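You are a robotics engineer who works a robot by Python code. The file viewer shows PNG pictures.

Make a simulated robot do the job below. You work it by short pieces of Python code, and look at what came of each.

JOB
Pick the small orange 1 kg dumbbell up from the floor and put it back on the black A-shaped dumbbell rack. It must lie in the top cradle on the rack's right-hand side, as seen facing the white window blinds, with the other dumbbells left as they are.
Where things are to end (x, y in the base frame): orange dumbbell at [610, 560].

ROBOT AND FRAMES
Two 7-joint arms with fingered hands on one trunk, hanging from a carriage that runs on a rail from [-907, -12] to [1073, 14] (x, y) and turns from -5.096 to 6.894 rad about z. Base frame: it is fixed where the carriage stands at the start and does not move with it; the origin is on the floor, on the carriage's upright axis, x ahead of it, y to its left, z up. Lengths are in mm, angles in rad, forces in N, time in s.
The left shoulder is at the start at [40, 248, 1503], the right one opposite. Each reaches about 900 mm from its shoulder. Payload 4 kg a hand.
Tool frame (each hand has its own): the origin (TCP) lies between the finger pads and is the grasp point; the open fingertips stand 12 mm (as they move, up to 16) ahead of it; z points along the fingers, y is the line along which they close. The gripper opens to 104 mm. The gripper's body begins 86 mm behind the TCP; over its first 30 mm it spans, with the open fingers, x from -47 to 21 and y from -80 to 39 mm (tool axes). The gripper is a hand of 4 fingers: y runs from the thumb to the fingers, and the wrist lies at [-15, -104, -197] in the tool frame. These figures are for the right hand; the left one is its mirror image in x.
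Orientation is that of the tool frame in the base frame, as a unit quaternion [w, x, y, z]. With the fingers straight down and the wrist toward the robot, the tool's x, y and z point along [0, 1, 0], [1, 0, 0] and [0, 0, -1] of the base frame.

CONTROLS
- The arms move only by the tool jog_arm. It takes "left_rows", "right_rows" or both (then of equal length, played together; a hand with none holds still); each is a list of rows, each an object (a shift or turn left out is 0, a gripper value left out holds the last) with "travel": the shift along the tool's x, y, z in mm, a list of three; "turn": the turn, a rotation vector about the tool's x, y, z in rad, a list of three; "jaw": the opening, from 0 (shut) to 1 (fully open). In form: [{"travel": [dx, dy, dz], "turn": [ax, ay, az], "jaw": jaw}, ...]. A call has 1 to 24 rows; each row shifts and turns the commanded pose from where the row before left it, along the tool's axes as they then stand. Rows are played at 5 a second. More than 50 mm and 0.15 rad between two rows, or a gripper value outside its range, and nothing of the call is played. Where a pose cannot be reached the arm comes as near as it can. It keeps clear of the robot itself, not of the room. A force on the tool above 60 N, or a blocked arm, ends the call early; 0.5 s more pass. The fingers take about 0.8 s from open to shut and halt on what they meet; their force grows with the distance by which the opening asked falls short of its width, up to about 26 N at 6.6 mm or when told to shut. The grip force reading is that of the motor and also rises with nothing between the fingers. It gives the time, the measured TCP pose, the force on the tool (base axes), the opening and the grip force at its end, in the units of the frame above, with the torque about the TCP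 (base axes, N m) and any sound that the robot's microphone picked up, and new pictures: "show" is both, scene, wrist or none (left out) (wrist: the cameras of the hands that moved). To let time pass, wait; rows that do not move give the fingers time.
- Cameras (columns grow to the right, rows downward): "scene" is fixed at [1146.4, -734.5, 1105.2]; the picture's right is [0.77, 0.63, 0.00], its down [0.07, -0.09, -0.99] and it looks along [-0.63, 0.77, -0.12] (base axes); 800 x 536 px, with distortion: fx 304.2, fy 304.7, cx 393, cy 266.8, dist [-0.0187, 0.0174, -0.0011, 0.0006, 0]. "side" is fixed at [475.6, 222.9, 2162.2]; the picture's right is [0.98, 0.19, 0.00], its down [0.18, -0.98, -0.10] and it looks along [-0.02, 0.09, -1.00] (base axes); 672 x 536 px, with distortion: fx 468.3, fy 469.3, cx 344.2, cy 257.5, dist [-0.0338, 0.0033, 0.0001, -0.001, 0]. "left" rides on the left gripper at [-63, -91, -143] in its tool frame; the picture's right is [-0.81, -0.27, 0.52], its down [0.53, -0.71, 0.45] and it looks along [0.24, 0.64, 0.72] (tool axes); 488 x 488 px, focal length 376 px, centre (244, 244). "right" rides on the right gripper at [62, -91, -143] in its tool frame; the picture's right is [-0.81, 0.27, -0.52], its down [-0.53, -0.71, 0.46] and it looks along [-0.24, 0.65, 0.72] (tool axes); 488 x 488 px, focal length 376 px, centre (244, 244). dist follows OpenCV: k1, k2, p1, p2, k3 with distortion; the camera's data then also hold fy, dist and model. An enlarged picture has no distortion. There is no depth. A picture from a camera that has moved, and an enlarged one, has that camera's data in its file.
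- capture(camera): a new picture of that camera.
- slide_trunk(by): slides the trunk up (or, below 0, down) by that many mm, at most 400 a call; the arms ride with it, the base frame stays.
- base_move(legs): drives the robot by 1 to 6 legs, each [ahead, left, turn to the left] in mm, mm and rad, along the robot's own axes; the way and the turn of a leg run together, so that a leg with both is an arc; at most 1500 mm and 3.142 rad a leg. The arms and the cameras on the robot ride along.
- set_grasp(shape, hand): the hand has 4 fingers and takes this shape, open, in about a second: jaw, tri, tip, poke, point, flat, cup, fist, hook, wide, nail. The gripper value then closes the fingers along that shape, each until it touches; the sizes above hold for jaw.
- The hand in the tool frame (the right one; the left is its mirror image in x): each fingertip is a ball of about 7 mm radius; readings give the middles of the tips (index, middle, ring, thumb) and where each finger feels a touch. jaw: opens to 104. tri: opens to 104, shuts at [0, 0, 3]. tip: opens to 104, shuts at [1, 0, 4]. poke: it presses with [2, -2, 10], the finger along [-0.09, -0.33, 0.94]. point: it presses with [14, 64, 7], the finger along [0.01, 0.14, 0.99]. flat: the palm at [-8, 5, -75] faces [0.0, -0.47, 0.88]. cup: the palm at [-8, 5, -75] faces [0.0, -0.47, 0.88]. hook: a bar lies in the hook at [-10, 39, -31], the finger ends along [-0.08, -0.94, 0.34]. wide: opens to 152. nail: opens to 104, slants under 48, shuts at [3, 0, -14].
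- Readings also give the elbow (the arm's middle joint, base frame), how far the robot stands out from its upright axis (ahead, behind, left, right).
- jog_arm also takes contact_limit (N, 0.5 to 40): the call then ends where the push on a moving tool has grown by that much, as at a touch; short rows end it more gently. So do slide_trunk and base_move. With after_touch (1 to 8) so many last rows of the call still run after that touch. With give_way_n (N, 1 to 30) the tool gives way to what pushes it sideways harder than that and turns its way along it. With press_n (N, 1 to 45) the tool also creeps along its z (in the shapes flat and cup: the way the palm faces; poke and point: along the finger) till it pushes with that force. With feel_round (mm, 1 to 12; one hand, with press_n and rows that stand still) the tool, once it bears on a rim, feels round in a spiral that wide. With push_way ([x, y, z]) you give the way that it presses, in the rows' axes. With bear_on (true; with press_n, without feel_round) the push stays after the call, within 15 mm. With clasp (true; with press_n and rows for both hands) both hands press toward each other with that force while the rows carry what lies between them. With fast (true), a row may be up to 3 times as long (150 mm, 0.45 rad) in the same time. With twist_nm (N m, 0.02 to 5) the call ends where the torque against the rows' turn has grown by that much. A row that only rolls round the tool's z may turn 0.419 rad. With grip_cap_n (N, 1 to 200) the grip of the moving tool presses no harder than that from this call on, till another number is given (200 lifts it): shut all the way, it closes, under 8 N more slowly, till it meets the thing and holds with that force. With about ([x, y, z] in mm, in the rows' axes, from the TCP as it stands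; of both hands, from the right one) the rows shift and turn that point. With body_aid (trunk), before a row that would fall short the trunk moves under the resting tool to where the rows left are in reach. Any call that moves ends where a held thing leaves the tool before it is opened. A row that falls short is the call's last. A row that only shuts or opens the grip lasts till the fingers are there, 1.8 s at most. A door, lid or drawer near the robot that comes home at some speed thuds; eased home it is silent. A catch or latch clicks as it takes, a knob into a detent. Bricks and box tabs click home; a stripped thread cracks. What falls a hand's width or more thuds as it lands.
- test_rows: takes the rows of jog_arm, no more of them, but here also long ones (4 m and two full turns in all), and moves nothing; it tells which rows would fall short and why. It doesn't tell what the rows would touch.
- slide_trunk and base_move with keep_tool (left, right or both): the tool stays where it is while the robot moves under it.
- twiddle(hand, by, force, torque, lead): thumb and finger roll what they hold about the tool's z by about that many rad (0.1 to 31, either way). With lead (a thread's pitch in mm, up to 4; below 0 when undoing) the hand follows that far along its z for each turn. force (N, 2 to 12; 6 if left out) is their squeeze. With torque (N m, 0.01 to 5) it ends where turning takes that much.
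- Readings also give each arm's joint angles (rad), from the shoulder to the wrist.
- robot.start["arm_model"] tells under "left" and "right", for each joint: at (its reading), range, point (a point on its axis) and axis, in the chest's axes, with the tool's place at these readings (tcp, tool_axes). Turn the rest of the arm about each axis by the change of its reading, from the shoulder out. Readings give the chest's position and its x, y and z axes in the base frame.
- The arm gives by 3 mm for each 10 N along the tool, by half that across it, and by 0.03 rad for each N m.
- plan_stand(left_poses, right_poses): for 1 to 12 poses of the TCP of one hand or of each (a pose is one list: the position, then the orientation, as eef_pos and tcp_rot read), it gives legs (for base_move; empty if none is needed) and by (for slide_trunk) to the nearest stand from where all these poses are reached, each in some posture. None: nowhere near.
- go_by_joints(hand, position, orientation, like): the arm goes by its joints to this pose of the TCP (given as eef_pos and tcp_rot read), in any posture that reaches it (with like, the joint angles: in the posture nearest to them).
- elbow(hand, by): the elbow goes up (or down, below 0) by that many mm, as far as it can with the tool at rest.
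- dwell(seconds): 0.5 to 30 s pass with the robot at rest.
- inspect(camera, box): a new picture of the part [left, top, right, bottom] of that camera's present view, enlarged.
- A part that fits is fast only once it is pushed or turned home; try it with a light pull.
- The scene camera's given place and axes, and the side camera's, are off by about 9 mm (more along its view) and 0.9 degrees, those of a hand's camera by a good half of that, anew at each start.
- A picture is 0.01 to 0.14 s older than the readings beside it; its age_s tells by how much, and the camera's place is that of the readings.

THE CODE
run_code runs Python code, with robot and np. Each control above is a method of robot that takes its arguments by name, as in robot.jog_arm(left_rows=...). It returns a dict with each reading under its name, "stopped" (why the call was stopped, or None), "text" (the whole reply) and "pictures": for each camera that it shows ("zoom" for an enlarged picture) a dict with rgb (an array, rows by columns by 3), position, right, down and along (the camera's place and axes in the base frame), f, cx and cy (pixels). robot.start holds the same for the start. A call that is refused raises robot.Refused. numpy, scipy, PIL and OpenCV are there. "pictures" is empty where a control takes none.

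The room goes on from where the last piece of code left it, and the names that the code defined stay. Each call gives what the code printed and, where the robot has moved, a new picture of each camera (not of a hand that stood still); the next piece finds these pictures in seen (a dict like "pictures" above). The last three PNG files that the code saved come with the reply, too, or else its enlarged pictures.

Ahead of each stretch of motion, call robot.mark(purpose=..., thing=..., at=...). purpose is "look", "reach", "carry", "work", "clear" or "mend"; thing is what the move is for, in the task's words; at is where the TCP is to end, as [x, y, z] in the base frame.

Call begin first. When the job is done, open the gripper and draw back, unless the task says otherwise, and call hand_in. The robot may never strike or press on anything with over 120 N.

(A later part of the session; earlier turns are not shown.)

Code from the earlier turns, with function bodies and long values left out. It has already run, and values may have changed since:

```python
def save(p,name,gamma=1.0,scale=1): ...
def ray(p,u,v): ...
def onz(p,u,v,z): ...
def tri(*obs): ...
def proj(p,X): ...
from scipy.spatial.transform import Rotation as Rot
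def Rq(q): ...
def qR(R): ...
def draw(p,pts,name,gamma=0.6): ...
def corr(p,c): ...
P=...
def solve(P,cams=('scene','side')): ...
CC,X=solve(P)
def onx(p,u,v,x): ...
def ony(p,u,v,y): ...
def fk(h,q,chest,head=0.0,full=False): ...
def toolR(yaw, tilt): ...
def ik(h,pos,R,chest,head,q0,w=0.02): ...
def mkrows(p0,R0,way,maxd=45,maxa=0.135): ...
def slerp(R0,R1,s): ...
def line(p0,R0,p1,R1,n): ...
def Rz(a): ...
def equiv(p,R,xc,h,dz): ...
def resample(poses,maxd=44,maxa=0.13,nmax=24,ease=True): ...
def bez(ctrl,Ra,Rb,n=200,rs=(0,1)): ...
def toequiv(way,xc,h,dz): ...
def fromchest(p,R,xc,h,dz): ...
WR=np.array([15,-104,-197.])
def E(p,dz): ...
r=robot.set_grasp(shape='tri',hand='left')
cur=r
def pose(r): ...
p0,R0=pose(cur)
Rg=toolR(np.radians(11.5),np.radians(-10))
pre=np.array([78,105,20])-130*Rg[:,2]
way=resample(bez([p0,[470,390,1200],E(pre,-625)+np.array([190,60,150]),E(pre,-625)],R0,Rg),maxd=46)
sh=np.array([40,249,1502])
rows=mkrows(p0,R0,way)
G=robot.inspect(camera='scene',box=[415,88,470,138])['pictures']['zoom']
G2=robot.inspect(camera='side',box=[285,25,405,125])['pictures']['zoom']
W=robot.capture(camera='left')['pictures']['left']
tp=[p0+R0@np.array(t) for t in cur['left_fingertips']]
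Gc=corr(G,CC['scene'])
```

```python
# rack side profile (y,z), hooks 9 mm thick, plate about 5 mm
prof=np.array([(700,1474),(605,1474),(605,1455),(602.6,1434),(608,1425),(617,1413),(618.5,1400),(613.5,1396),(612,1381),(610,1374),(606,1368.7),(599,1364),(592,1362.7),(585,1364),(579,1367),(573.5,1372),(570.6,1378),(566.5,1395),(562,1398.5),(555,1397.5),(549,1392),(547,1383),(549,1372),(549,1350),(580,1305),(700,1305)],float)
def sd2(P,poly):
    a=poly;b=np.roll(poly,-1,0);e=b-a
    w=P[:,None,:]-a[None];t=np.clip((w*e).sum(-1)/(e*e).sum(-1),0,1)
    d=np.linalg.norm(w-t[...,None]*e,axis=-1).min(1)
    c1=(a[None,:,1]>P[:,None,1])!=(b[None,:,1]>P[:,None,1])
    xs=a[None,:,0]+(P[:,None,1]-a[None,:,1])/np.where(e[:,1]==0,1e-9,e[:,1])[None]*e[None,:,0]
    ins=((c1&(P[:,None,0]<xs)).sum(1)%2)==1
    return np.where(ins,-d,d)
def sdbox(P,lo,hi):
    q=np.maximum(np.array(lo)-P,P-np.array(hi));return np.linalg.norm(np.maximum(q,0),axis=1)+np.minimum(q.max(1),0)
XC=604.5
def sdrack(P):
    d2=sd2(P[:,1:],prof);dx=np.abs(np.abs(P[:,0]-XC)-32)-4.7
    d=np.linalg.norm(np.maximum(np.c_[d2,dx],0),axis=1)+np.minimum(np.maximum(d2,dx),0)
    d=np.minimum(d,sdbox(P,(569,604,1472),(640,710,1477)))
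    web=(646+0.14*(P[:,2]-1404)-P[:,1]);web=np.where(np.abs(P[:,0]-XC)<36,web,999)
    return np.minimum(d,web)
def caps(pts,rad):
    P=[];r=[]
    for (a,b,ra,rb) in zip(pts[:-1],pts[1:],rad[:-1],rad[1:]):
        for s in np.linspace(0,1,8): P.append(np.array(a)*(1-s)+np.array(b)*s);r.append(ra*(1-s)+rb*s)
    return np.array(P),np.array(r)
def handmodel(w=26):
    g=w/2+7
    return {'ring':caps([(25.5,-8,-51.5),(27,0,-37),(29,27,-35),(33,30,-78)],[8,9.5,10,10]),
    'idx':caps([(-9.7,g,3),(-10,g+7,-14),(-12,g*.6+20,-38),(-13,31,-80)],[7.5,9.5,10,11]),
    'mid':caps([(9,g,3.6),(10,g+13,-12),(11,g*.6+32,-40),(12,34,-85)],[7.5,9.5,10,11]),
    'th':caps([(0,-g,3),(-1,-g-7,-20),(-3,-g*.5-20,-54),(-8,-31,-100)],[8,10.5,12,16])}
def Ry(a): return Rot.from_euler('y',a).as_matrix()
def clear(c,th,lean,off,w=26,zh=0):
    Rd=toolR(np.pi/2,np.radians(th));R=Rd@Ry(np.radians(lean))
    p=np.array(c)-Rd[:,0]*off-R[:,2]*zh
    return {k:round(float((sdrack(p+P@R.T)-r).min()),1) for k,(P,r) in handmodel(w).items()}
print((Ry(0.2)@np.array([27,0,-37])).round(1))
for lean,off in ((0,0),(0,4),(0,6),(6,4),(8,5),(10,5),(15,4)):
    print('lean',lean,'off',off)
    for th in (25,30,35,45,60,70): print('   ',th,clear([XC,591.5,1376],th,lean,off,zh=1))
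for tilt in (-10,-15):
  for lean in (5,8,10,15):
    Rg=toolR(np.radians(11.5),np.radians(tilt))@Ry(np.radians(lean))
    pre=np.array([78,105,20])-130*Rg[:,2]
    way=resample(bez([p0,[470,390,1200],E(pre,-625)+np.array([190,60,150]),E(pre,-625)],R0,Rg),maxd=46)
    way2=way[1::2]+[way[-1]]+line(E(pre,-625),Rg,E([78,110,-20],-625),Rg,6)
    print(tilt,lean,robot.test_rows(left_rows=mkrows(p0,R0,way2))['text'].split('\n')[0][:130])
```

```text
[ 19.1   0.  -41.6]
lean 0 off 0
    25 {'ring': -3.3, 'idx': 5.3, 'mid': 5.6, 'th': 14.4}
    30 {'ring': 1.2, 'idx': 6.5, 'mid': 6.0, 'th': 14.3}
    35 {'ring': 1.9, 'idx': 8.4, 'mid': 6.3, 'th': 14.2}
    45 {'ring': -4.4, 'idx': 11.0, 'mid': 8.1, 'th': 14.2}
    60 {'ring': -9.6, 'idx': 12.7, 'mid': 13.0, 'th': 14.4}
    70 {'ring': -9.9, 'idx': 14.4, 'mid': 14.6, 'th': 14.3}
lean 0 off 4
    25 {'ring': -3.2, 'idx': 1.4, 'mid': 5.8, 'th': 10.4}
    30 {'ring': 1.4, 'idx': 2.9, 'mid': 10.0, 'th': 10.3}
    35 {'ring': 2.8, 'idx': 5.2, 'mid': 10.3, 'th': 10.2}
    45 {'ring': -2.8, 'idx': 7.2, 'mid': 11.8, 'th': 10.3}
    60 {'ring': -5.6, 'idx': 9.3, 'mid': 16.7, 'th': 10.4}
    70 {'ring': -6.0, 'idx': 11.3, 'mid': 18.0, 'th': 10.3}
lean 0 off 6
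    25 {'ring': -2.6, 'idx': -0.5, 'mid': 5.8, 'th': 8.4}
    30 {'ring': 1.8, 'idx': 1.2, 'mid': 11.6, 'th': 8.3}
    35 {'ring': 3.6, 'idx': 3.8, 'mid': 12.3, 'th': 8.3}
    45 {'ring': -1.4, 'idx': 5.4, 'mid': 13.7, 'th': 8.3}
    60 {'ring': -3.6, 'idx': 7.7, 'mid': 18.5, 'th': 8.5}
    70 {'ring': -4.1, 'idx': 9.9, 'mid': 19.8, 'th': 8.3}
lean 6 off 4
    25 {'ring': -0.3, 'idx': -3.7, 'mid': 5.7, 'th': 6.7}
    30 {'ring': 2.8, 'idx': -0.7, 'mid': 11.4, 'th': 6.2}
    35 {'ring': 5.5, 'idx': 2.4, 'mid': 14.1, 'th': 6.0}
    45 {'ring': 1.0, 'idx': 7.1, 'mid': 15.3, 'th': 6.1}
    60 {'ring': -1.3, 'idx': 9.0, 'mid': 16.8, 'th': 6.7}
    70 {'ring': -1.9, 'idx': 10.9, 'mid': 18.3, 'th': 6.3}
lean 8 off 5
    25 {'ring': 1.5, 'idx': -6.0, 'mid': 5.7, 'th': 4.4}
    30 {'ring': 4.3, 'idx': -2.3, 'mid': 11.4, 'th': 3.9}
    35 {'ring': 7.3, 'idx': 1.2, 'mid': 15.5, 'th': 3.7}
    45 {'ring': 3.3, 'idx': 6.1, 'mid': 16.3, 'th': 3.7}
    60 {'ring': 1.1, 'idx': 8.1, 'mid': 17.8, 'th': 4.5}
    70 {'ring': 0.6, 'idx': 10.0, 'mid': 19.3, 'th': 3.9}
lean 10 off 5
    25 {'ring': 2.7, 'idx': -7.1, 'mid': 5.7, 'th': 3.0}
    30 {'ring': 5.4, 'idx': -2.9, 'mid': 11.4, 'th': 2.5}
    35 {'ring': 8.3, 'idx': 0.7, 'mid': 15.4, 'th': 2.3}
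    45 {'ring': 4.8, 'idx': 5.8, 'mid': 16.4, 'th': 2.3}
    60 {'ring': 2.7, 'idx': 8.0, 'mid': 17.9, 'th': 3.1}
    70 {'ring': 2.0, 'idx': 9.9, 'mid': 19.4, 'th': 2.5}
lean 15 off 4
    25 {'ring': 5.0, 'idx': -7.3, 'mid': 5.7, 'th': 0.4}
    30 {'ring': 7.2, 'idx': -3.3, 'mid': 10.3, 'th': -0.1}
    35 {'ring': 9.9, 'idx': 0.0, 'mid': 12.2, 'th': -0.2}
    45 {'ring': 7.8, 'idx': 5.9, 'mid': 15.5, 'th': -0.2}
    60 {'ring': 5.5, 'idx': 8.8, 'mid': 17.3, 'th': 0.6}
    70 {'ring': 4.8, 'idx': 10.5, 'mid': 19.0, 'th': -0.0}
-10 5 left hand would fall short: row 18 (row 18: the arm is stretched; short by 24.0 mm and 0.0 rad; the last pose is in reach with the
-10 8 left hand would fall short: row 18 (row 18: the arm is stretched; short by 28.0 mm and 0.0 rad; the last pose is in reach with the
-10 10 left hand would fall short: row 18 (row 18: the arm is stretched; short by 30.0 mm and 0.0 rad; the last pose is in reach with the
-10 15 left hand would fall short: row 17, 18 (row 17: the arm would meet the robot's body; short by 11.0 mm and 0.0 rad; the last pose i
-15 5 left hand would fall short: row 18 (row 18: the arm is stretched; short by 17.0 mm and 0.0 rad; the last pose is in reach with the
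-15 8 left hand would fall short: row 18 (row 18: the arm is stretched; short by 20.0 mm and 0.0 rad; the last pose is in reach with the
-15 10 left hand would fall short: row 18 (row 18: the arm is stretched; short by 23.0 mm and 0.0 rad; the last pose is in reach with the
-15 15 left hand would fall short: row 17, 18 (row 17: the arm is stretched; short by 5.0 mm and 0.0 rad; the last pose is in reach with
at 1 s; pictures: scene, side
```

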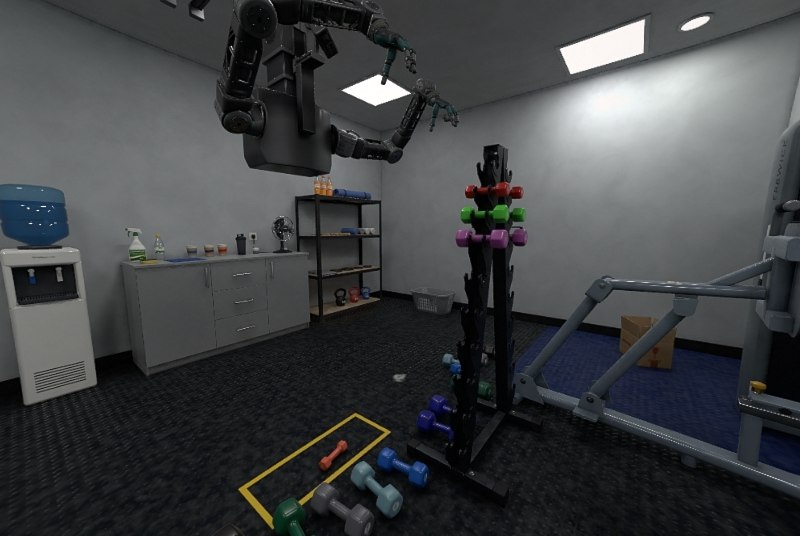

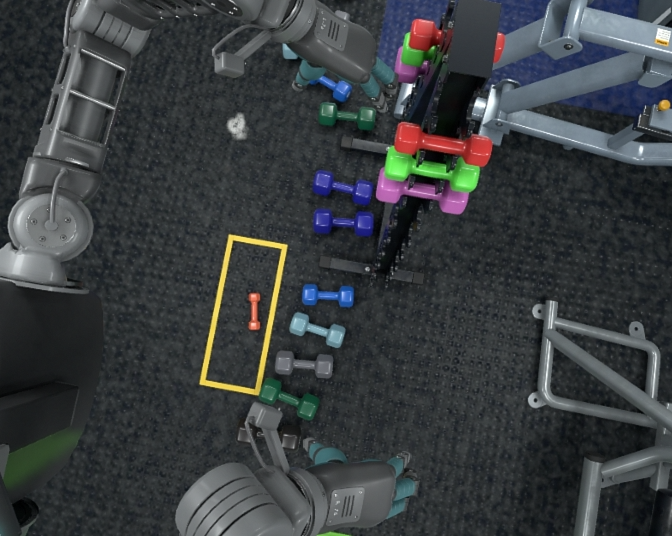

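```python
def hclear(c): return float(sd2(np.array([c[1:]],float),prof)[0]-13)
for lean,off in ((0,4),(5,3),(7,3)):
    print('lean',lean,'off',off)
    for c in [(591.5,1376),(591,1385),(590,1395),(587,1405),(582,1414),(573,1422),(560,1427),(540,1432)]:
        c=np.array([XC,*c]);res=[(min(clear(c,th,lean,off,zh=1).values()),th) for th in range(25,75,2)]
        b=max(res);ok=[t for v,t in res if v>=min(b[0]-1,5)]
        print('  ',c[1:],'handle',round(hclear(c),1),b,ok[0],ok[-1],clear(c,b[1],lean,off,zh=1))
    Rd=toolR(np.pi/2,np.radians(38))
    for s in (0,5,10,20,40,70): print('   out',s,clear(np.array([XC,591.5,1376])-Rd[:,2]*s,38,lean,off,w=42,zh=1))
```

```text
lean 0 off 4
   [ 591.5 1376. ] handle -0.0 (3.6, 33) 33 35 {'ring': 3.6, 'idx': 4.3, 'mid': 10.1, 'th': 10.2}
   [ 591. 1385.] handle 8.3 (5.7, 43) 41 45 {'ring': 5.7, 'idx': 7.1, 'mid': 11.1, 'th': 10.5}
   [ 590. 1395.] handle 9.8 (8.6, 57) 43 63 {'ring': 8.6, 'idx': 9.2, 'mid': 12.9, 'th': 10.6}
   [ 587. 1405.] handle 9.8 (10.4, 71) 45 73 {'ring': 11.2, 'idx': 10.4, 'mid': 16.4, 'th': 10.7}
   [ 582. 1414.] handle 11.5 (11.3, 73) 43 73 {'ring': 20.0, 'idx': 11.3, 'mid': 18.0, 'th': 11.4}
   [ 573. 1422.] handle 12.9 (15.2, 61) 35 73 {'ring': 36.2, 'idx': 15.5, 'mid': 20.8, 'th': 15.2}
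   [ 560. 1427.] handle 15.6 (21.0, 41) 25 73 {'ring': 37.2, 'idx': 22.3, 'mid': 21.0, 'th': 21.0}
   [ 540. 1432.] handle 24.6 (35.2, 33) 25 73 {'ring': 51.0, 'idx': 37.5, 'mid': 35.2, 'th': 35.6}
   out 0 {'ring': 1.0, 'idx': 3.6, 'mid': 10.3, 'th': 10.8}
   out 5 {'ring': 3.0, 'idx': 4.2, 'mid': 10.4, 'th': 11.3}
   out 10 {'ring': 6.4, 'idx': 4.9, 'mid': 10.8, 'th': 11.9}
   out 20 {'ring': 14.6, 'idx': 6.2, 'mid': 11.3, 'th': 13.0}
   out 40 {'ring': 28.5, 'idx': 11.7, 'mid': 13.1, 'th': 15.4}
   out 70 {'ring': 46.5, 'idx': 27.4, 'mid': 22.2, 'th': 29.6}
lean 5 off 3
   [ 591.5 1376. ] handle -0.0 (3.5, 35) 35 37 {'ring': 4.5, 'idx': 3.5, 'mid': 12.6, 'th': 7.7}
   [ 591. 1385.] handle 8.3 (6.7, 45) 43 49 {'ring': 6.9, 'idx': 6.7, 'mid': 12.9, 'th': 8.4}
   [ 590. 1395.] handle 9.8 (8.5, 57) 47 67 {'ring': 10.7, 'idx': 8.8, 'mid': 13.2, 'th': 8.5}
   [ 587. 1405.] handle 9.8 (9.3, 63) 45 73 {'ring': 17.4, 'idx': 9.4, 'mid': 14.7, 'th': 9.3}
   [ 582. 1414.] handle 11.5 (10.7, 67) 43 73 {'ring': 24.9, 'idx': 10.7, 'mid': 16.5, 'th': 10.9}
   [ 573. 1422.] handle 12.9 (15.2, 61) 35 73 {'ring': 38.2, 'idx': 15.6, 'mid': 20.7, 'th': 15.2}
   [ 560. 1427.] handle 15.6 (21.6, 43) 25 73 {'ring': 40.4, 'idx': 22.8, 'mid': 22.3, 'th': 21.6}
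   [ 540. 1432.] handle 24.6 (35.7, 35) 25 73 {'ring': 53.9, 'idx': 37.8, 'mid': 36.4, 'th': 35.7}
   out 0 {'ring': 2.8, 'idx': 1.7, 'mid': 12.0, 'th': 8.7}
   out 5 {'ring': 5.3, 'idx': 2.4, 'mid': 12.1, 'th': 9.7}
   out 10 {'ring': 8.9, 'idx': 3.3, 'mid': 12.1, 'th': 10.6}
   out 20 {'ring': 16.5, 'idx': 5.3, 'mid': 11.1, 'th': 12.5}
   out 40 {'ring': 30.4, 'idx': 11.6, 'mid': 13.3, 'th': 16.3}
   out 70 {'ring': 48.0, 'idx': 27.4, 'mid': 22.6, 'th': 30.4}
lean 7 off 3
   [ 591.5 1376. ] handle -0.0 (3.8, 37) 37 39 {'ring': 4.4, 'idx': 3.8, 'mid': 13.5, 'th': 6.3}
   [ 591. 1385.] handle 8.3 (7.0, 47) 45 51 {'ring': 7.1, 'idx': 7.1, 'mid': 13.7, 'th': 7.0}
   [ 590. 1395.] handle 9.8 (7.4, 55) 49 69 {'ring': 12.7, 'idx': 7.6, 'mid': 13.4, 'th': 7.4}
   [ 587. 1405.] handle 9.8 (8.4, 61) 47 73 {'ring': 19.3, 'idx': 8.6, 'mid': 14.7, 'th': 8.4}
   [ 582. 1414.] handle 11.5 (10.4, 65) 43 73 {'ring': 26.7, 'idx': 10.4, 'mid': 16.3, 'th': 10.4}
   [ 573. 1422.] handle 12.9 (15.0, 59) 33 73 {'ring': 39.9, 'idx': 15.0, 'mid': 20.3, 'th': 15.2}
   [ 560. 1427.] handle 15.6 (21.6, 43) 25 73 {'ring': 41.0, 'idx': 22.6, 'mid': 22.4, 'th': 21.6}
   [ 540. 1432.] handle 24.6 (35.7, 35) 25 73 {'ring': 54.5, 'idx': 37.6, 'mid': 36.6, 'th': 35.7}
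   out 0 {'ring': 3.9, 'idx': 0.6, 'mid': 12.5, 'th': 7.5}
   out 5 {'ring': 6.5, 'idx': 1.3, 'mid': 12.5, 'th': 8.6}
   out 10 {'ring': 10.1, 'idx': 2.4, 'mid': 12.6, 'th': 9.7}
   out 20 {'ring': 17.4, 'idx': 4.7, 'mid': 11.0, 'th': 11.9}
   out 40 {'ring': 31.2, 'idx': 11.2, 'mid': 13.3, 'th': 16.2}
   out 70 {'ring': 48.5, 'idx': 27.2, 'mid': 22.8, 'th': 30.4}
at 1 s; pictures: none, as the robot has not moved
```

```python
TILT,LEAN=-11,5
Rg=toolR(np.radians(11.5),np.radians(TILT))@Ry(np.radians(LEAN))
pre=np.array([78,103,20])-110*Rg[:,2]
way=resample(bez([p0,[470,390,1200],E(pre,-622)+np.array([190,60,150]),E(pre,-622)],R0,Rg),maxd=47)
n=len(way);way=[(p,R,1-0.45*(i+1)/n) for i,(p,R,j) in enumerate(way)]
rows=mkrows(p0,R0,way)
t=robot.test_rows(left_rows=rows);print(n,pre,t['text'])
def brief(r):
    for k in('stopped','time','left_eef_pos','left_tcp_rot','left_ft_force','left_torque','left_width','left_finger_force','left_fingertips','left_joint angles','left_elbow','trunk travel left (down, up)','chest position'): print(k,r.get(k))
    print([l for l in r['text'].split('\n') if not any(l.startswith(k) for k in('time','left_eef','left_tcp','left_ft','left_torque','left_width','left_finger_','left_fingertips','left_joint','left_elbow','left_shape','right_','trunk','robot x','stands','chest'))])
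assert n<=24 and t['text'].startswith('every row')
robot.mark(purpose='reach',thing='orange dumbbell',at=[78,103,20])
cur=robot.jog_arm(left_rows=rows);brief(cur)
assert cur['stopped'] is None and np.linalg.norm(pose(cur)[0]-E(pre,-622))<15
cur=robot.slide_trunk(by=-400);brief(cur)
assert cur['stopped'] is None
cur=robot.slide_trunk(by=max(-225,cur['trunk travel left (down, up)'][0]));brief(cur)
```

```text
23 [100.40072993  97.77394087 127.56809752] every row is in reach
left fingertips at the last pose, as now bent (base frame): [[156.0, 100.0, 735.0], [154.0, 118.0, 736.0], [97.0, 118.0, 804.0], [42.0, 86.0, 760.0]]
stopped None
time 6.0
left_eef_pos [99.0, 97.9, 748.2]
left_tcp_rot [-0.094, 0.632, 0.768, -0.047]
left_ft_force [-0.7, -0.1, 0.4]
left_torque [0.02, 0.02, -0.01]
left_width 57.4
left_finger_force 0.0
left_fingertips [[-9.4, 35.0, 4.7], [9.0, 34.9, 3.3], [25.4, -7.1, -54.8], [-0.1, -37.4, 3.5]]
left_joint angles [-0.023, 0.407, -1.548, 1.351, -0.49, -1.157, 1.967]
left_elbow [32.0, 349.0, 1195.4]
trunk travel left (down, up) [-625.0, 138.0]
chest position [-0.9, 1.3, 1502.1]
["left joints allow a turn about the tool's z of: [6.109, -1.92]"]
stopped None
time 11.6
left_eef_pos [99.9, 97.9, 349.9]
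left_tcp_rot [-0.095, 0.632, 0.768, -0.047]
left_ft_force [-0.6, -0.3, 0.4]
left_torque [0.03, -0.03, -0.01]
left_width 57.9
left_finger_force 0.1
left_fingertips [[-9.7, 36.0, 3.3], [9.4, 36.1, 4.0], [25.4, -7.1, -54.8], [-0.1, -37.4, 3.5]]
left_joint angles [-0.014, 0.41, -1.559, 1.356, -0.482, -1.162, 1.969]
left_elbow [36.0, 349.6, 795.8]
trunk travel left (down, up) [-225.0, 538.0]
chest position [-0.3, 0.3, 1102.2]
[]
stopped None
time 15.0
left_eef_pos [98.9, 96.6, 124.3]
left_tcp_rot [-0.094, 0.632, 0.768, -0.047]
left_ft_force [-1.0, 0.0, 0.0]
left_torque [0.01, 0.0, -0.01]
left_width 57.9
left_finger_force 0.0
left_fingertips [[-9.7, 36.0, 3.3], [9.4, 36.1, 4.0], [25.4, -7.1, -54.8], [-0.1, -37.4, 3.5]]
left_joint angles [-0.017, 0.407, -1.555, 1.353, -0.485, -1.161, 1.969]
left_elbow [35.0, 348.0, 568.9]
trunk travel left (down, up) [0.0, 763.0]
chest position [0.2, 0.3, 879.5]
[]
at 15 s; pictures: scene, right, left, side
```

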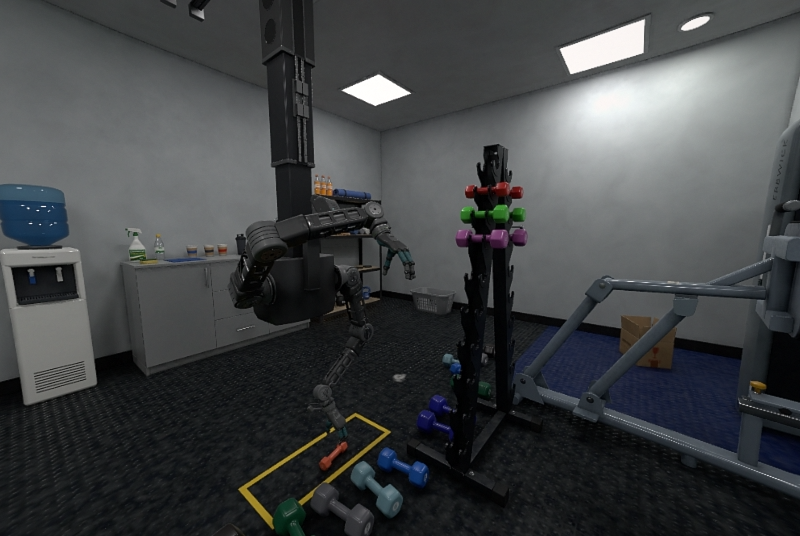

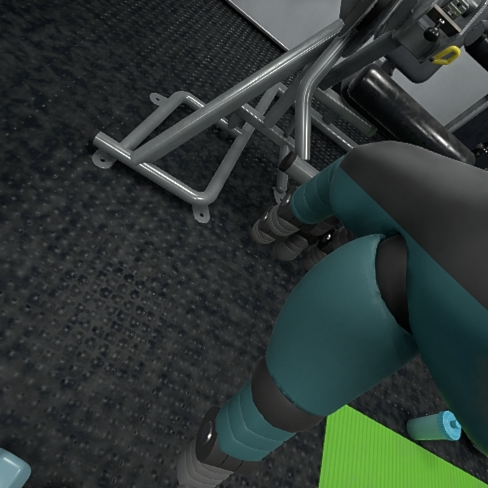

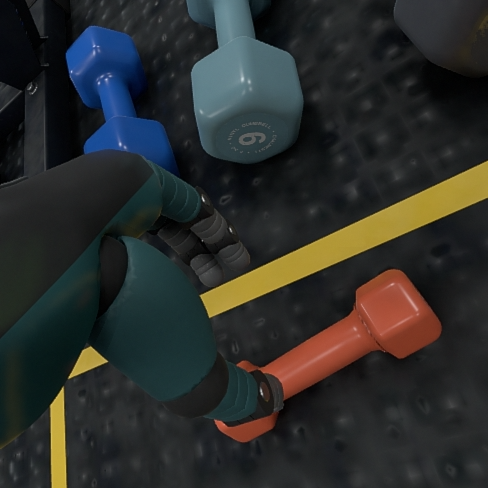

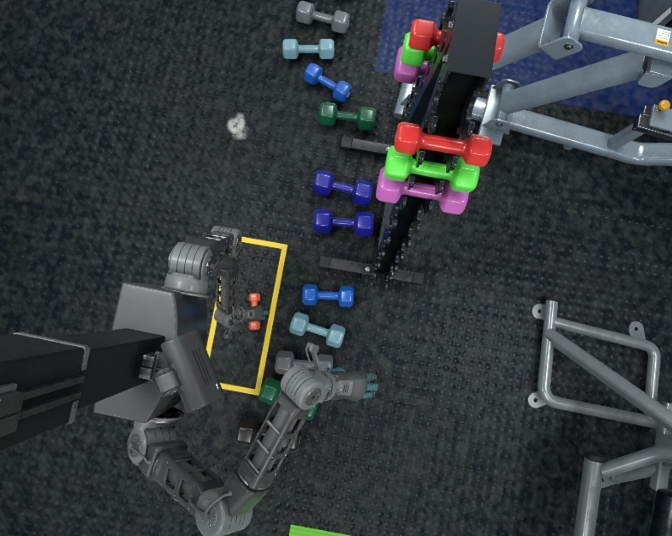

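```python
p1,R1=pose(cur)
tp1=[p1+R1@np.array(t) for t in cur['left_fingertips']]
K1=robot.inspect(camera='scene',box=[300,410,380,475])['pictures']['zoom']
K2=robot.inspect(camera='side',box=[215,280,295,345])['pictures']['zoom']
K3=robot.inspect(camera='left',box=[190,220,460,470])['pictures']['zoom']
db=[X[6],X[7]]
draw(corr(K1,CC['scene']),tp1+db,'K1.png');draw(corr(K2,CC['side']),tp1+db,'K2.png');draw(K3,tp1+db,'K3.png',0.8)
```

```text
K1.png 0 396.0 282.1
K1.png 1 417.0 260.0
K1.png 2 382.7 125.4
K1.png 3 307.0 208.8
K1.png 4 278.5 443.5
K1.png 5 416.4 302.1
K2.png 0 398.3 300.9
K2.png 1 398.5 264.6
K2.png 2 315.0 246.9
K2.png 3 256.5 285.6
K2.png 4 329.9 374.9
K2.png 5 330.7 142.9
K3.png 0 92.8 76.8
K3.png 1 43.2 110.8
K3.png 2 -135.9 195.6
K3.png 3 145.9 331.1
K3.png 4 383.0 193.7
K3.png 5 101.6 355.0
at 15 s; pictures: K1.png, K2.png, K3.png
```

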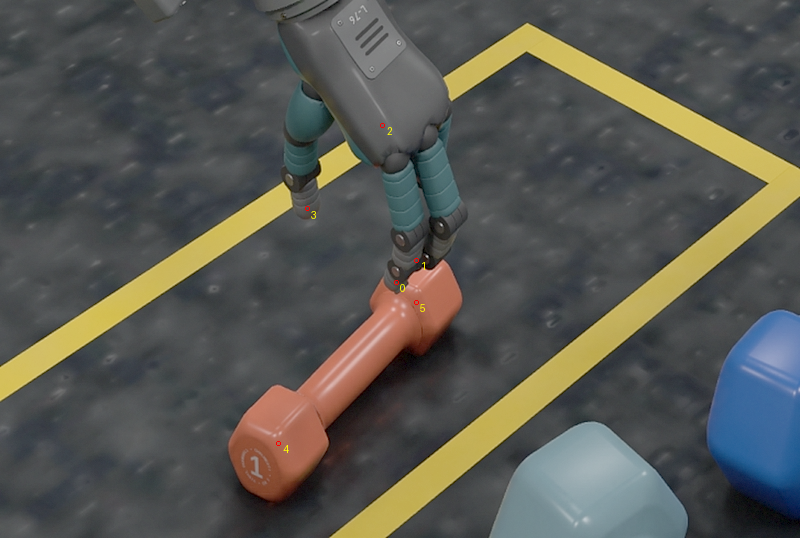

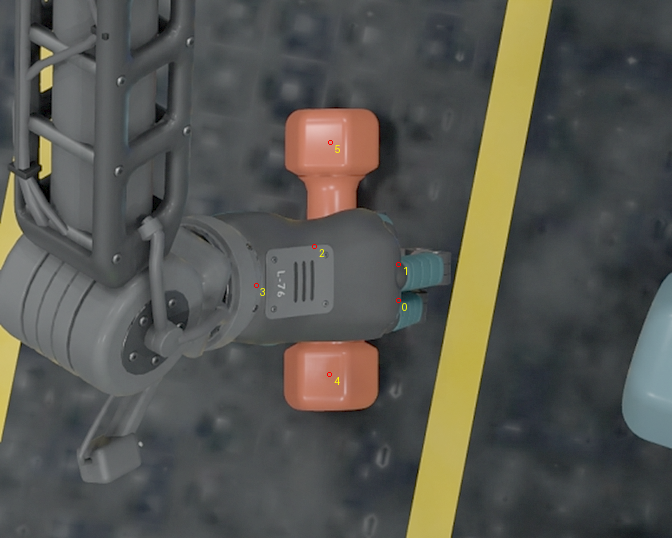

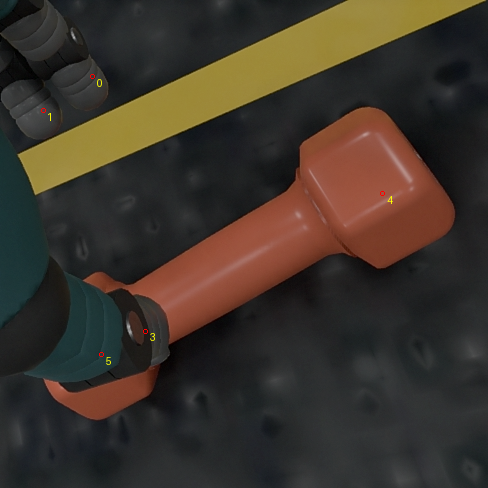

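```python
P2=list(P)
P2[6]=(P[6][0]+[('hand',K3,377,187)],None,23,1.5)
P2[7]=(P[7][0]+[('hand',K3,100,346)],None,23,2)
P2+=[([('scene',K1,304,209)],tp1[3],None,1.5),([('scene',K1,395,281),('hand',K3,84,85)],tp1[0],None,1.5),([('hand',K3,36,116)],tp1[1],None,1.5)]
CC2,X2=solve(P2,('scene','side','hand'))
ctr=(X2[6]+X2[7])/2;ax=X2[7]-X2[6];ax/=np.linalg.norm(ax)
print(ctr,np.degrees(np.arctan2(ax[1],ax[0])))
yaw=np.arctan2(ax[1],ax[0])-np.pi/2
Rg=toolR(yaw,np.radians(TILT))@Ry(np.radians(LEAN))
g=ctr-ax*1.0;g[2]=22.0
for t in cur['left_fingertips']: print((g+Rg@np.array(t)).round(1))
way=[(p1+(g-p1)*s,slerp(R1,Rg,s),j) for s,j in zip((0.18,0.45,0.7,0.87,0.96,1.0),(0.53,0.5,0.47,0.44,0.44,0.44))]
rows=mkrows(p1,R1,way);print(robot.test_rows(left_rows=rows)['text'])
```

```text
cost 13.192762602141384
scene [ 10.2 -14.4   7.5] [-0.51 -0.2   0.01]
side [ 2.1 -2.  10.1] [-0.06  0.02 -0.09]
hand [ 0.6 -2.2 -0.1] [ 0.01  0.05 -0.06]
0 [-112.7  431.1    0.6] [2.3 2.  0.9]
1 [1.677e+02 4.335e+02 4.000e-01] [2.1 2.  0.9]
2 [-105.2 -269.8    0.5] [2.4 1.8 0.9]
3 [-8.590e+01  4.079e+02  4.000e-01] [2.2 2.  0.9]
4 [143.  408.2   0.6] [2.1 2.  0.9]
5 [ -80.3 -244.6    0.5] [2.3 1.8 0.9]
6 [93.6 41.3 23.3] [1.6 1.5 0.9]
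7 [ 68.6 165.7  23.1] [1.8 1.8 0.9]
8 [ 570.6  604.9 1473.6] [1.3 1.5 1.1]
9 [ 639.2  605.4 1474.6] [1.3 1.5 1.1]
10 [ 572.   559.4 1398.1] [1.6 1.9 1.7]
11 [ 636.5  560.1 1398.5] [1.6 2.  1.7]
12 [ 572.6  531.5 1292.6] [1.5 1.9 1.7]
13 [ 636.6  532.5 1293. ] [1.6 2.  1.7]
14 [ 540.4  559.9 1273.9] [2.2 2.8 2.6]
15 [ 682.3  562.7 1274.2] [2.2 2.9 2.6]
16 [ 468.2   41.5 1579.2] [0.8 0.9 0.9]
17 [ 586.7   47.6 1578.1] [0.9 0.9 0.9]
18 [ 587.5   13.7 1582. ] [0.9 0.9 0.9]
19 [ 362.   497.4 1559.4] [0.9 0.9 0.9]
20 [ 480.   491.7 1559.1] [0.9 0.9 0.9]
21 [ 62.3  89.  127.7] [0.9 0.9 0.9]
22 [134.6  94.7 113.2] [0.9 0.9 0.9]
23 [131.  113.2 114.4] [0.9 0.9 1. ]
[ 81.07826807 103.50492916  23.19741428] 101.35054514233437
[117.  100.1  11.1]
[113.5 118.9  12. ]
[ 81.  123.4  79.1]
[44.6 95.4 25.7]
every row is in reach
left fingertips at the last pose, as now bent (base frame): [[117.0, 101.0, 10.0], [114.0, 119.0, 11.0], [82.0, 123.0, 79.0], [45.0, 96.0, 26.0]]
at 15 s; pictures: scene, side
```

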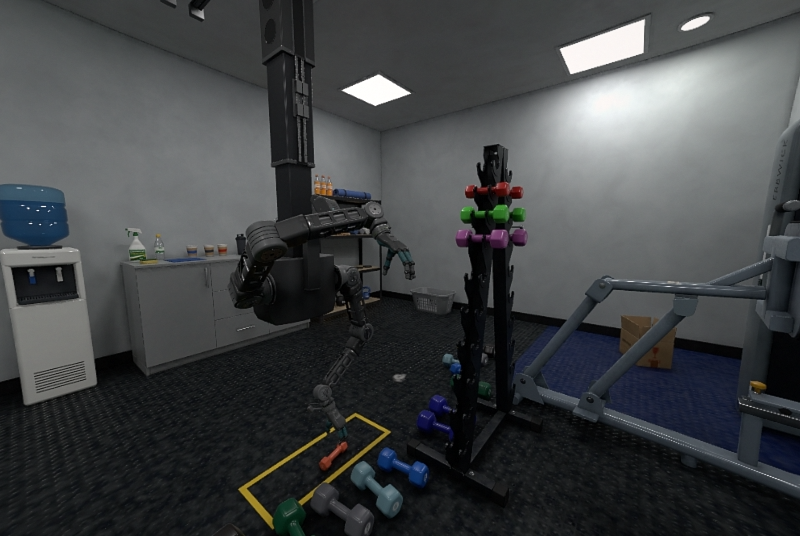

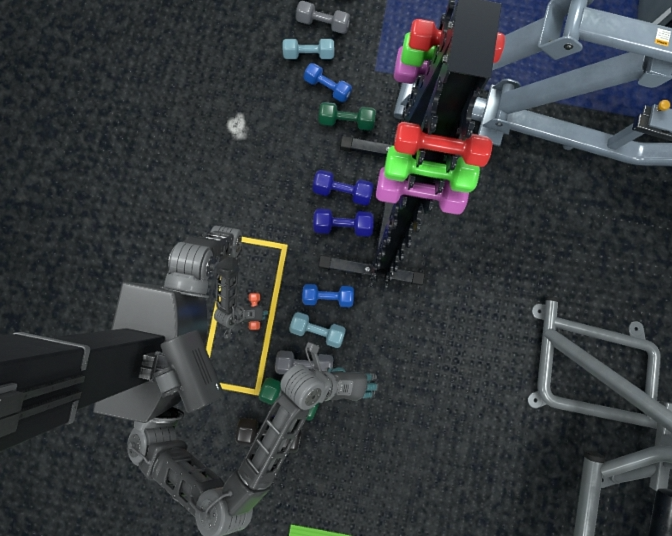

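```python
g=ctr-ax*1.5;g[2]=22.0
way=[(p1+(g-p1)*s,slerp(R1,Rg,s),j) for s,j in zip((0.18,0.45,0.7,0.87,0.96,1.0),(0.53,0.5,0.47,0.44,0.44,0.44))]
rows=mkrows(p1,R1,way)
robot.mark(purpose='reach',thing='orange dumbbell',at=[float(v) for v in g.round()])
cur=robot.jog_arm(left_rows=rows);brief(cur)
p2,R2=pose(cur);print('err',(p2-g).round(1),Rot.from_matrix(Rg.T@R2).as_rotvec().round(3))
if cur['stopped'] is None and np.linalg.norm(p2-g)<4 and np.linalg.norm(cur['left_ft_force'])<4:
    cur=robot.jog_arm(left_rows=[{'jaw':0.0}]);brief(cur)
    p2,R2=pose(cur)
    M1=robot.inspect(camera='scene',box=[300,420,370,480])['pictures']['zoom']
    draw(corr(M1,CC2['scene']),[p2+R2@np.array(t) for t in cur['left_fingertips']]+[X2[6],X2[7]],'M1.png')
```

```text
stopped None
time 16.6
left_eef_pos [80.0, 103.3, 22.3]
left_tcp_rot [-0.094, 0.636, 0.765, -0.046]
left_ft_force [0.4, 1.1, -0.7]
left_torque [-0.02, 0.03, 0.0]
left_width 45.6
left_finger_force 0.0
left_fingertips [[-9.0, 29.3, 3.5], [9.0, 30.5, 3.9], [25.4, -7.1, -54.8], [-0.3, -30.6, 2.8]]
left_joint angles [-0.037, 0.077, -1.566, 0.616, -0.656, -0.826, 2.246]
left_elbow [32.2, 241.0, 552.2]
trunk travel left (down, up) [0.0, 763.0]
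chest position [0.0, 0.4, 879.4]
["left joints allow a turn about the tool's z of: [1.396, -0.349]"]
err [-1.4  1.3  0.3] [-0.002  0.001  0.006]
stopped None
time 19.1
left_eef_pos [80.8, 104.8, 20.9]
left_tcp_rot [-0.095, 0.636, 0.764, -0.046]
left_ft_force [-0.2, 1.2, 0.0]
left_torque [0.02, 0.0, -0.01]
left_width 18.6
left_finger_force 26.0
left_fingertips [[-7.7, 15.9, 4.0], [8.1, 17.0, 4.0], [25.0, -6.1, -63.9], [-0.5, -18.0, 1.8]]
left_joint angles [-0.035, 0.07, -1.566, 0.604, -0.66, -0.822, 2.251]
left_elbow [27.6, 242.0, 551.3]
trunk travel left (down, up) [0.0, 763.0]
chest position [0.3, 0.6, 879.4]
['left_mean force: [0.42, 0.01, -0.07]', 'left_touch: [[-8.1, 12.2, 2.0], [8.2, 13.5, 1.8], -, [-0.5, -13.2, 0.8]]', "left joints allow a turn about the tool's z of: [1.396, -0.349]"]
M1.png 0 405.2 346.1
M1.png 1 425.6 325.9
M1.png 2 421.1 186.4
M1.png 3 365.9 301.0
M1.png 4 313.0 391.8
M1.png 5 462.4 239.2
at 19 s; pictures: scene, left, side, M1.png
```

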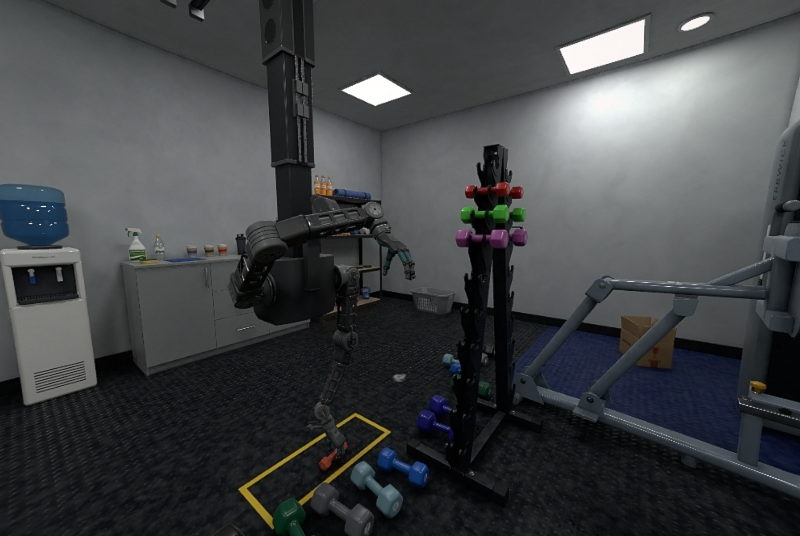

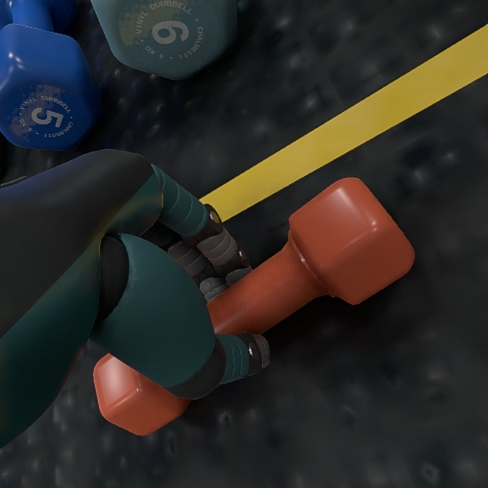

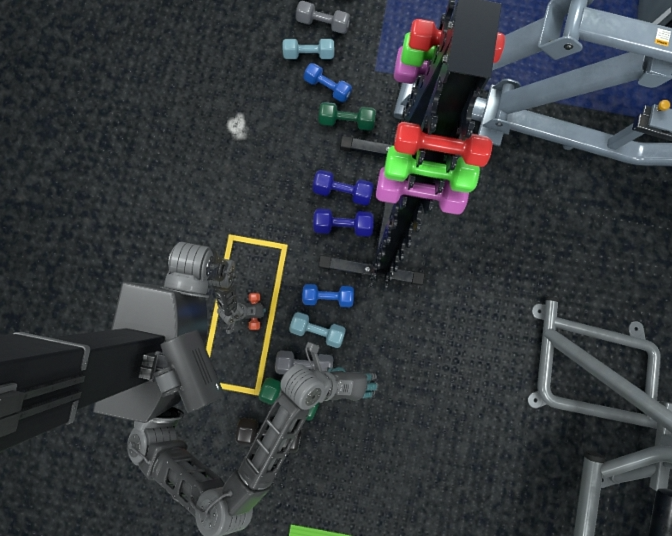

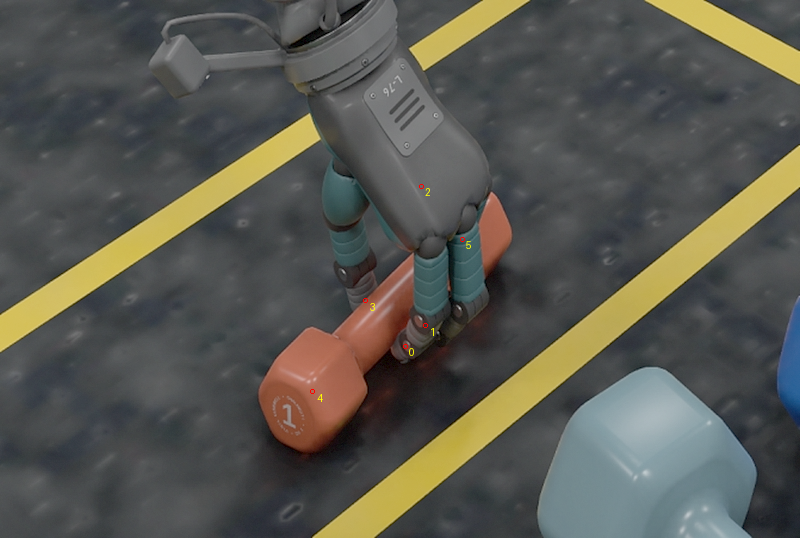

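```python
W0=seen['left'];pg,Rgm=p2,R2
robot.mark(purpose='carry',thing='orange dumbbell',at=[605,591,1377])
cur=robot.slide_trunk(by=225);brief(cur)
W1=robot.capture(camera='left')['pictures']['left']
save(W1,'W1.png',0.8)
```

```text
stopped None
time 22.7
left_eef_pos [80.7, 102.1, 248.0]
left_tcp_rot [-0.095, 0.636, 0.764, -0.046]
left_ft_force [0.1, -0.7, -9.0]
left_torque [-0.01, -0.02, 0.03]
left_width 18.7
left_finger_force 26.3
left_fingertips [[-7.7, 15.9, 4.0], [8.1, 17.0, 4.0], [24.9, -3.4, -65.8], [-0.5, -18.0, 1.8]]
left_joint angles [-0.024, 0.072, -1.599, 0.611, -0.63, -0.833, 2.258]
left_elbow [31.1, 242.4, 778.7]
trunk travel left (down, up) [-225.0, 538.0]
chest position [-0.3, 0.5, 1104.2]
['left_touch: [[-7.9, 12.3, 3.0], [7.5, 13.2, 1.7], -, [-0.5, -13.5, 1.3]]']
at 23 s; pictures: scene, right, left, side, W1.png
```

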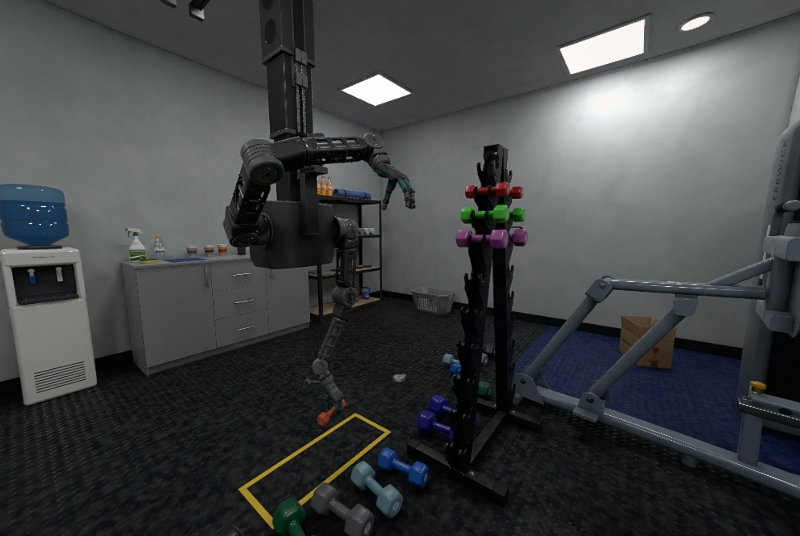

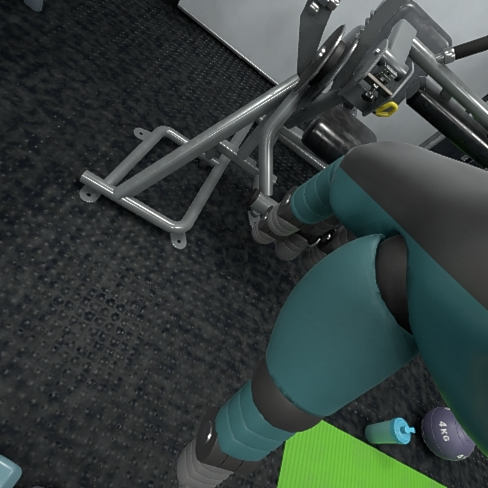

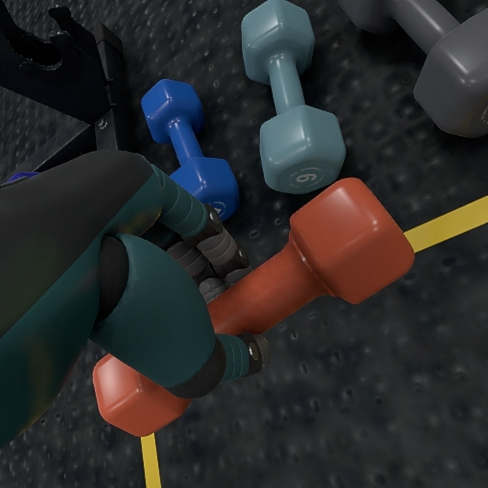

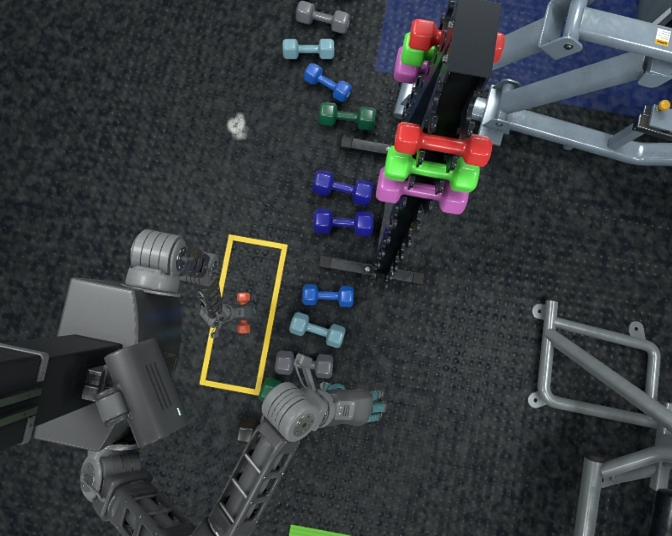

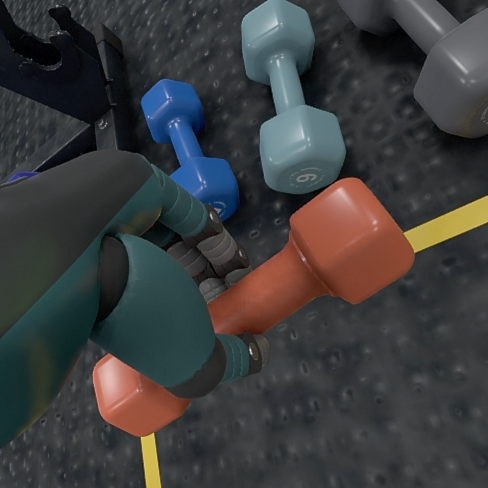

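```python
# dumbbell in tool axes, from the floor fit
c_t=Rgm.T@(ctr-pg);a_t=Rgm.T@ax;print(c_t.round(1),a_t.round(3))
def place_pose(c,th):
    # tool pose that puts the dumbbell's middle at c, its axis along -x, fingers tilted th from straight down
    xa=a_t/np.linalg.norm(a_t);za=np.array([0,0,1.])-xa*xa[2];za/=np.linalg.norm(za);D=np.array([xa,np.cross(za,xa),za]).T
    yawr=np.radians(0.5)
    R=toolR(np.pi/2+yawr,np.radians(th))@D.T
    return np.array(c,float)-R@c_t,R
p3,R3=pose(cur)
DZ=400
ps=p3+[0,0,DZ]
pp,Rp=place_pose([606,505,1440],42)
way=resample(bez([ps,ps+[200,20,190],[590,290,1350],pp],R3,Rp),maxd=48.5)
print(len(way))
q=np.array(cur['left_joint angles'])
for p,R,j in way:
    q,e,er=ik('left',p,R,np.array([0,0,1104.+DZ]),0,q)
    print(p.round(),round(np.linalg.norm(p+R@WR-[40,248,1104+DZ])),(p+R@(c_t+82*a_t)).round(),(p+R@(c_t-82*a_t)).round(),q.round(2))
rows=mkrows(ps,R3,way)
print(robot.test_rows(left_rows=rows)['text'])
ext=way[1::2]+[way[-1]]+[place_pose(c,th)+(None,) for c,th in (([606,560,1428],42),([606,585,1410],42),([606,591,1370],38),([606,520,1450],38))]
print(robot.test_rows(left_rows=mkrows(ps,R3,ext))['text'])
```

```text
[-1.1 -0.4 -2.4] [ 0.996 -0.007  0.092]
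23
[ 98. 104. 665.] 648 [ 79. 183. 668.] [117.  23. 666.] [-0.01  0.15 -1.57  0.79 -0.58 -0.93  2.18]
[131. 110. 700.] 620 [107. 187. 706.] [156.  30. 698.] [ 0.01  0.25 -1.52  1.02 -0.51 -1.09  2.08]
[163. 117. 736.] 592 [134. 192. 744.] [192.  39. 732.] [ 0.03  0.32 -1.48  1.2  -0.47 -1.23  2.02]
[193. 125. 773.] 565 [160. 198. 782.] [227.  50. 767.] [ 0.05  0.38 -1.43  1.36 -0.44 -1.35  1.96]
[222. 135. 810.] 540 [185. 206. 821.] [261.  61. 803.] [ 0.07  0.42 -1.39  1.49 -0.41 -1.47  1.91]
[251. 146. 848.] 516 [209. 214. 860.] [294.  74. 839.] [ 0.1   0.46 -1.35  1.6  -0.39 -1.58  1.87]
[279. 157. 885.] 493 [234. 223. 899.] [325.  89. 876.] [ 0.13  0.49 -1.3   1.7  -0.37 -1.68  1.83]
[306. 170. 924.] 474 [257. 232. 938.] [356. 104. 913.] [ 0.16  0.51 -1.26  1.78 -0.35 -1.78  1.78]
[333. 183. 962.] 457 [280. 243. 977.] [386. 120. 951.] [ 0.21  0.53 -1.21  1.85 -0.33 -1.87  1.74]
[ 359.  197. 1000.] 443 [ 303.  254. 1015.] [416. 137. 989.] [ 0.25  0.54 -1.16  1.9  -0.31 -1.95  1.69]
[ 384.  212. 1038.] 433 [ 326.  266. 1054.] [ 444.  156. 1027.] [ 0.23  0.51 -1.02  1.94 -0.38 -2.01  1.56]
[ 409.  229. 1077.] 427 [ 347.  278. 1092.] [ 472.  175. 1065.] [ 0.14  0.41 -0.81  1.96 -0.56 -2.01  1.35]
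[ 433.  246. 1115.] 425 [ 369.  292. 1130.] [ 499.  196. 1103.] [ 0.14  0.32 -0.67  1.97 -0.69 -2.01  1.19]
[ 457.  264. 1153.] 427 [ 390.  306. 1168.] [ 526.  218. 1141.] [ 0.18  0.25 -0.57  1.96 -0.79 -2.01  1.07]
[ 480.  284. 1191.] 433 [ 410.  322. 1206.] [ 551.  242. 1180.] [ 0.24  0.2  -0.49  1.94 -0.86 -2.01  0.97]
[ 502.  305. 1228.] 443 [ 430.  339. 1242.] [ 576.  268. 1218.] [ 0.32  0.17 -0.43  1.9  -0.92 -2.01  0.9 ]
[ 523.  328. 1266.] 456 [ 449.  357. 1279.] [ 599.  295. 1256.] [ 0.42  0.17 -0.38  1.85 -0.96 -2.01  0.85]
[ 543.  353. 1302.] 473 [ 467.  378. 1314.] [ 621.  325. 1293.] [ 0.52  0.18 -0.35  1.78 -0.99 -2.01  0.82]
[ 562.  381. 1337.] 492 [ 484.  400. 1348.] [ 642.  357. 1330.] [ 0.62  0.2  -0.32  1.7  -1.   -2.    0.81]
[ 579.  411. 1371.] 514 [ 500.  425. 1379.] [ 660.  394. 1365.] [ 0.72  0.23 -0.3   1.61 -1.02 -1.98  0.81]
[ 593.  446. 1402.] 537 [ 512.  453. 1408.] [ 675.  434. 1399.] [ 0.81  0.26 -0.28  1.5  -1.04 -1.96  0.84]
[ 602.  485. 1428.] 560 [ 522.  486. 1431.] [ 685.  480. 1428.] [ 0.89  0.29 -0.26  1.38 -1.07 -1.92  0.89]
[ 605.  507. 1439.] 571 [ 524.  504. 1440.] [ 688.  506. 1440.] [ 0.92  0.31 -0.26  1.32 -1.08 -1.9   0.93]
every row is in reach
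left fingertips at the last pose, as now bent (base frame): [[611.0, 526.0, 1043.0], [595.0, 526.0, 1045.0], [585.0, 463.0, 1084.0], [604.0, 499.0, 1022.0]]
every row is in reach
left fingertips at the last pose, as now bent (base frame): [[611.0, 541.0, 1052.0], [595.0, 541.0, 1054.0], [585.0, 481.0, 1097.0], [604.0, 513.0, 1033.0]]
at 23 s; pictures: scene, side
```

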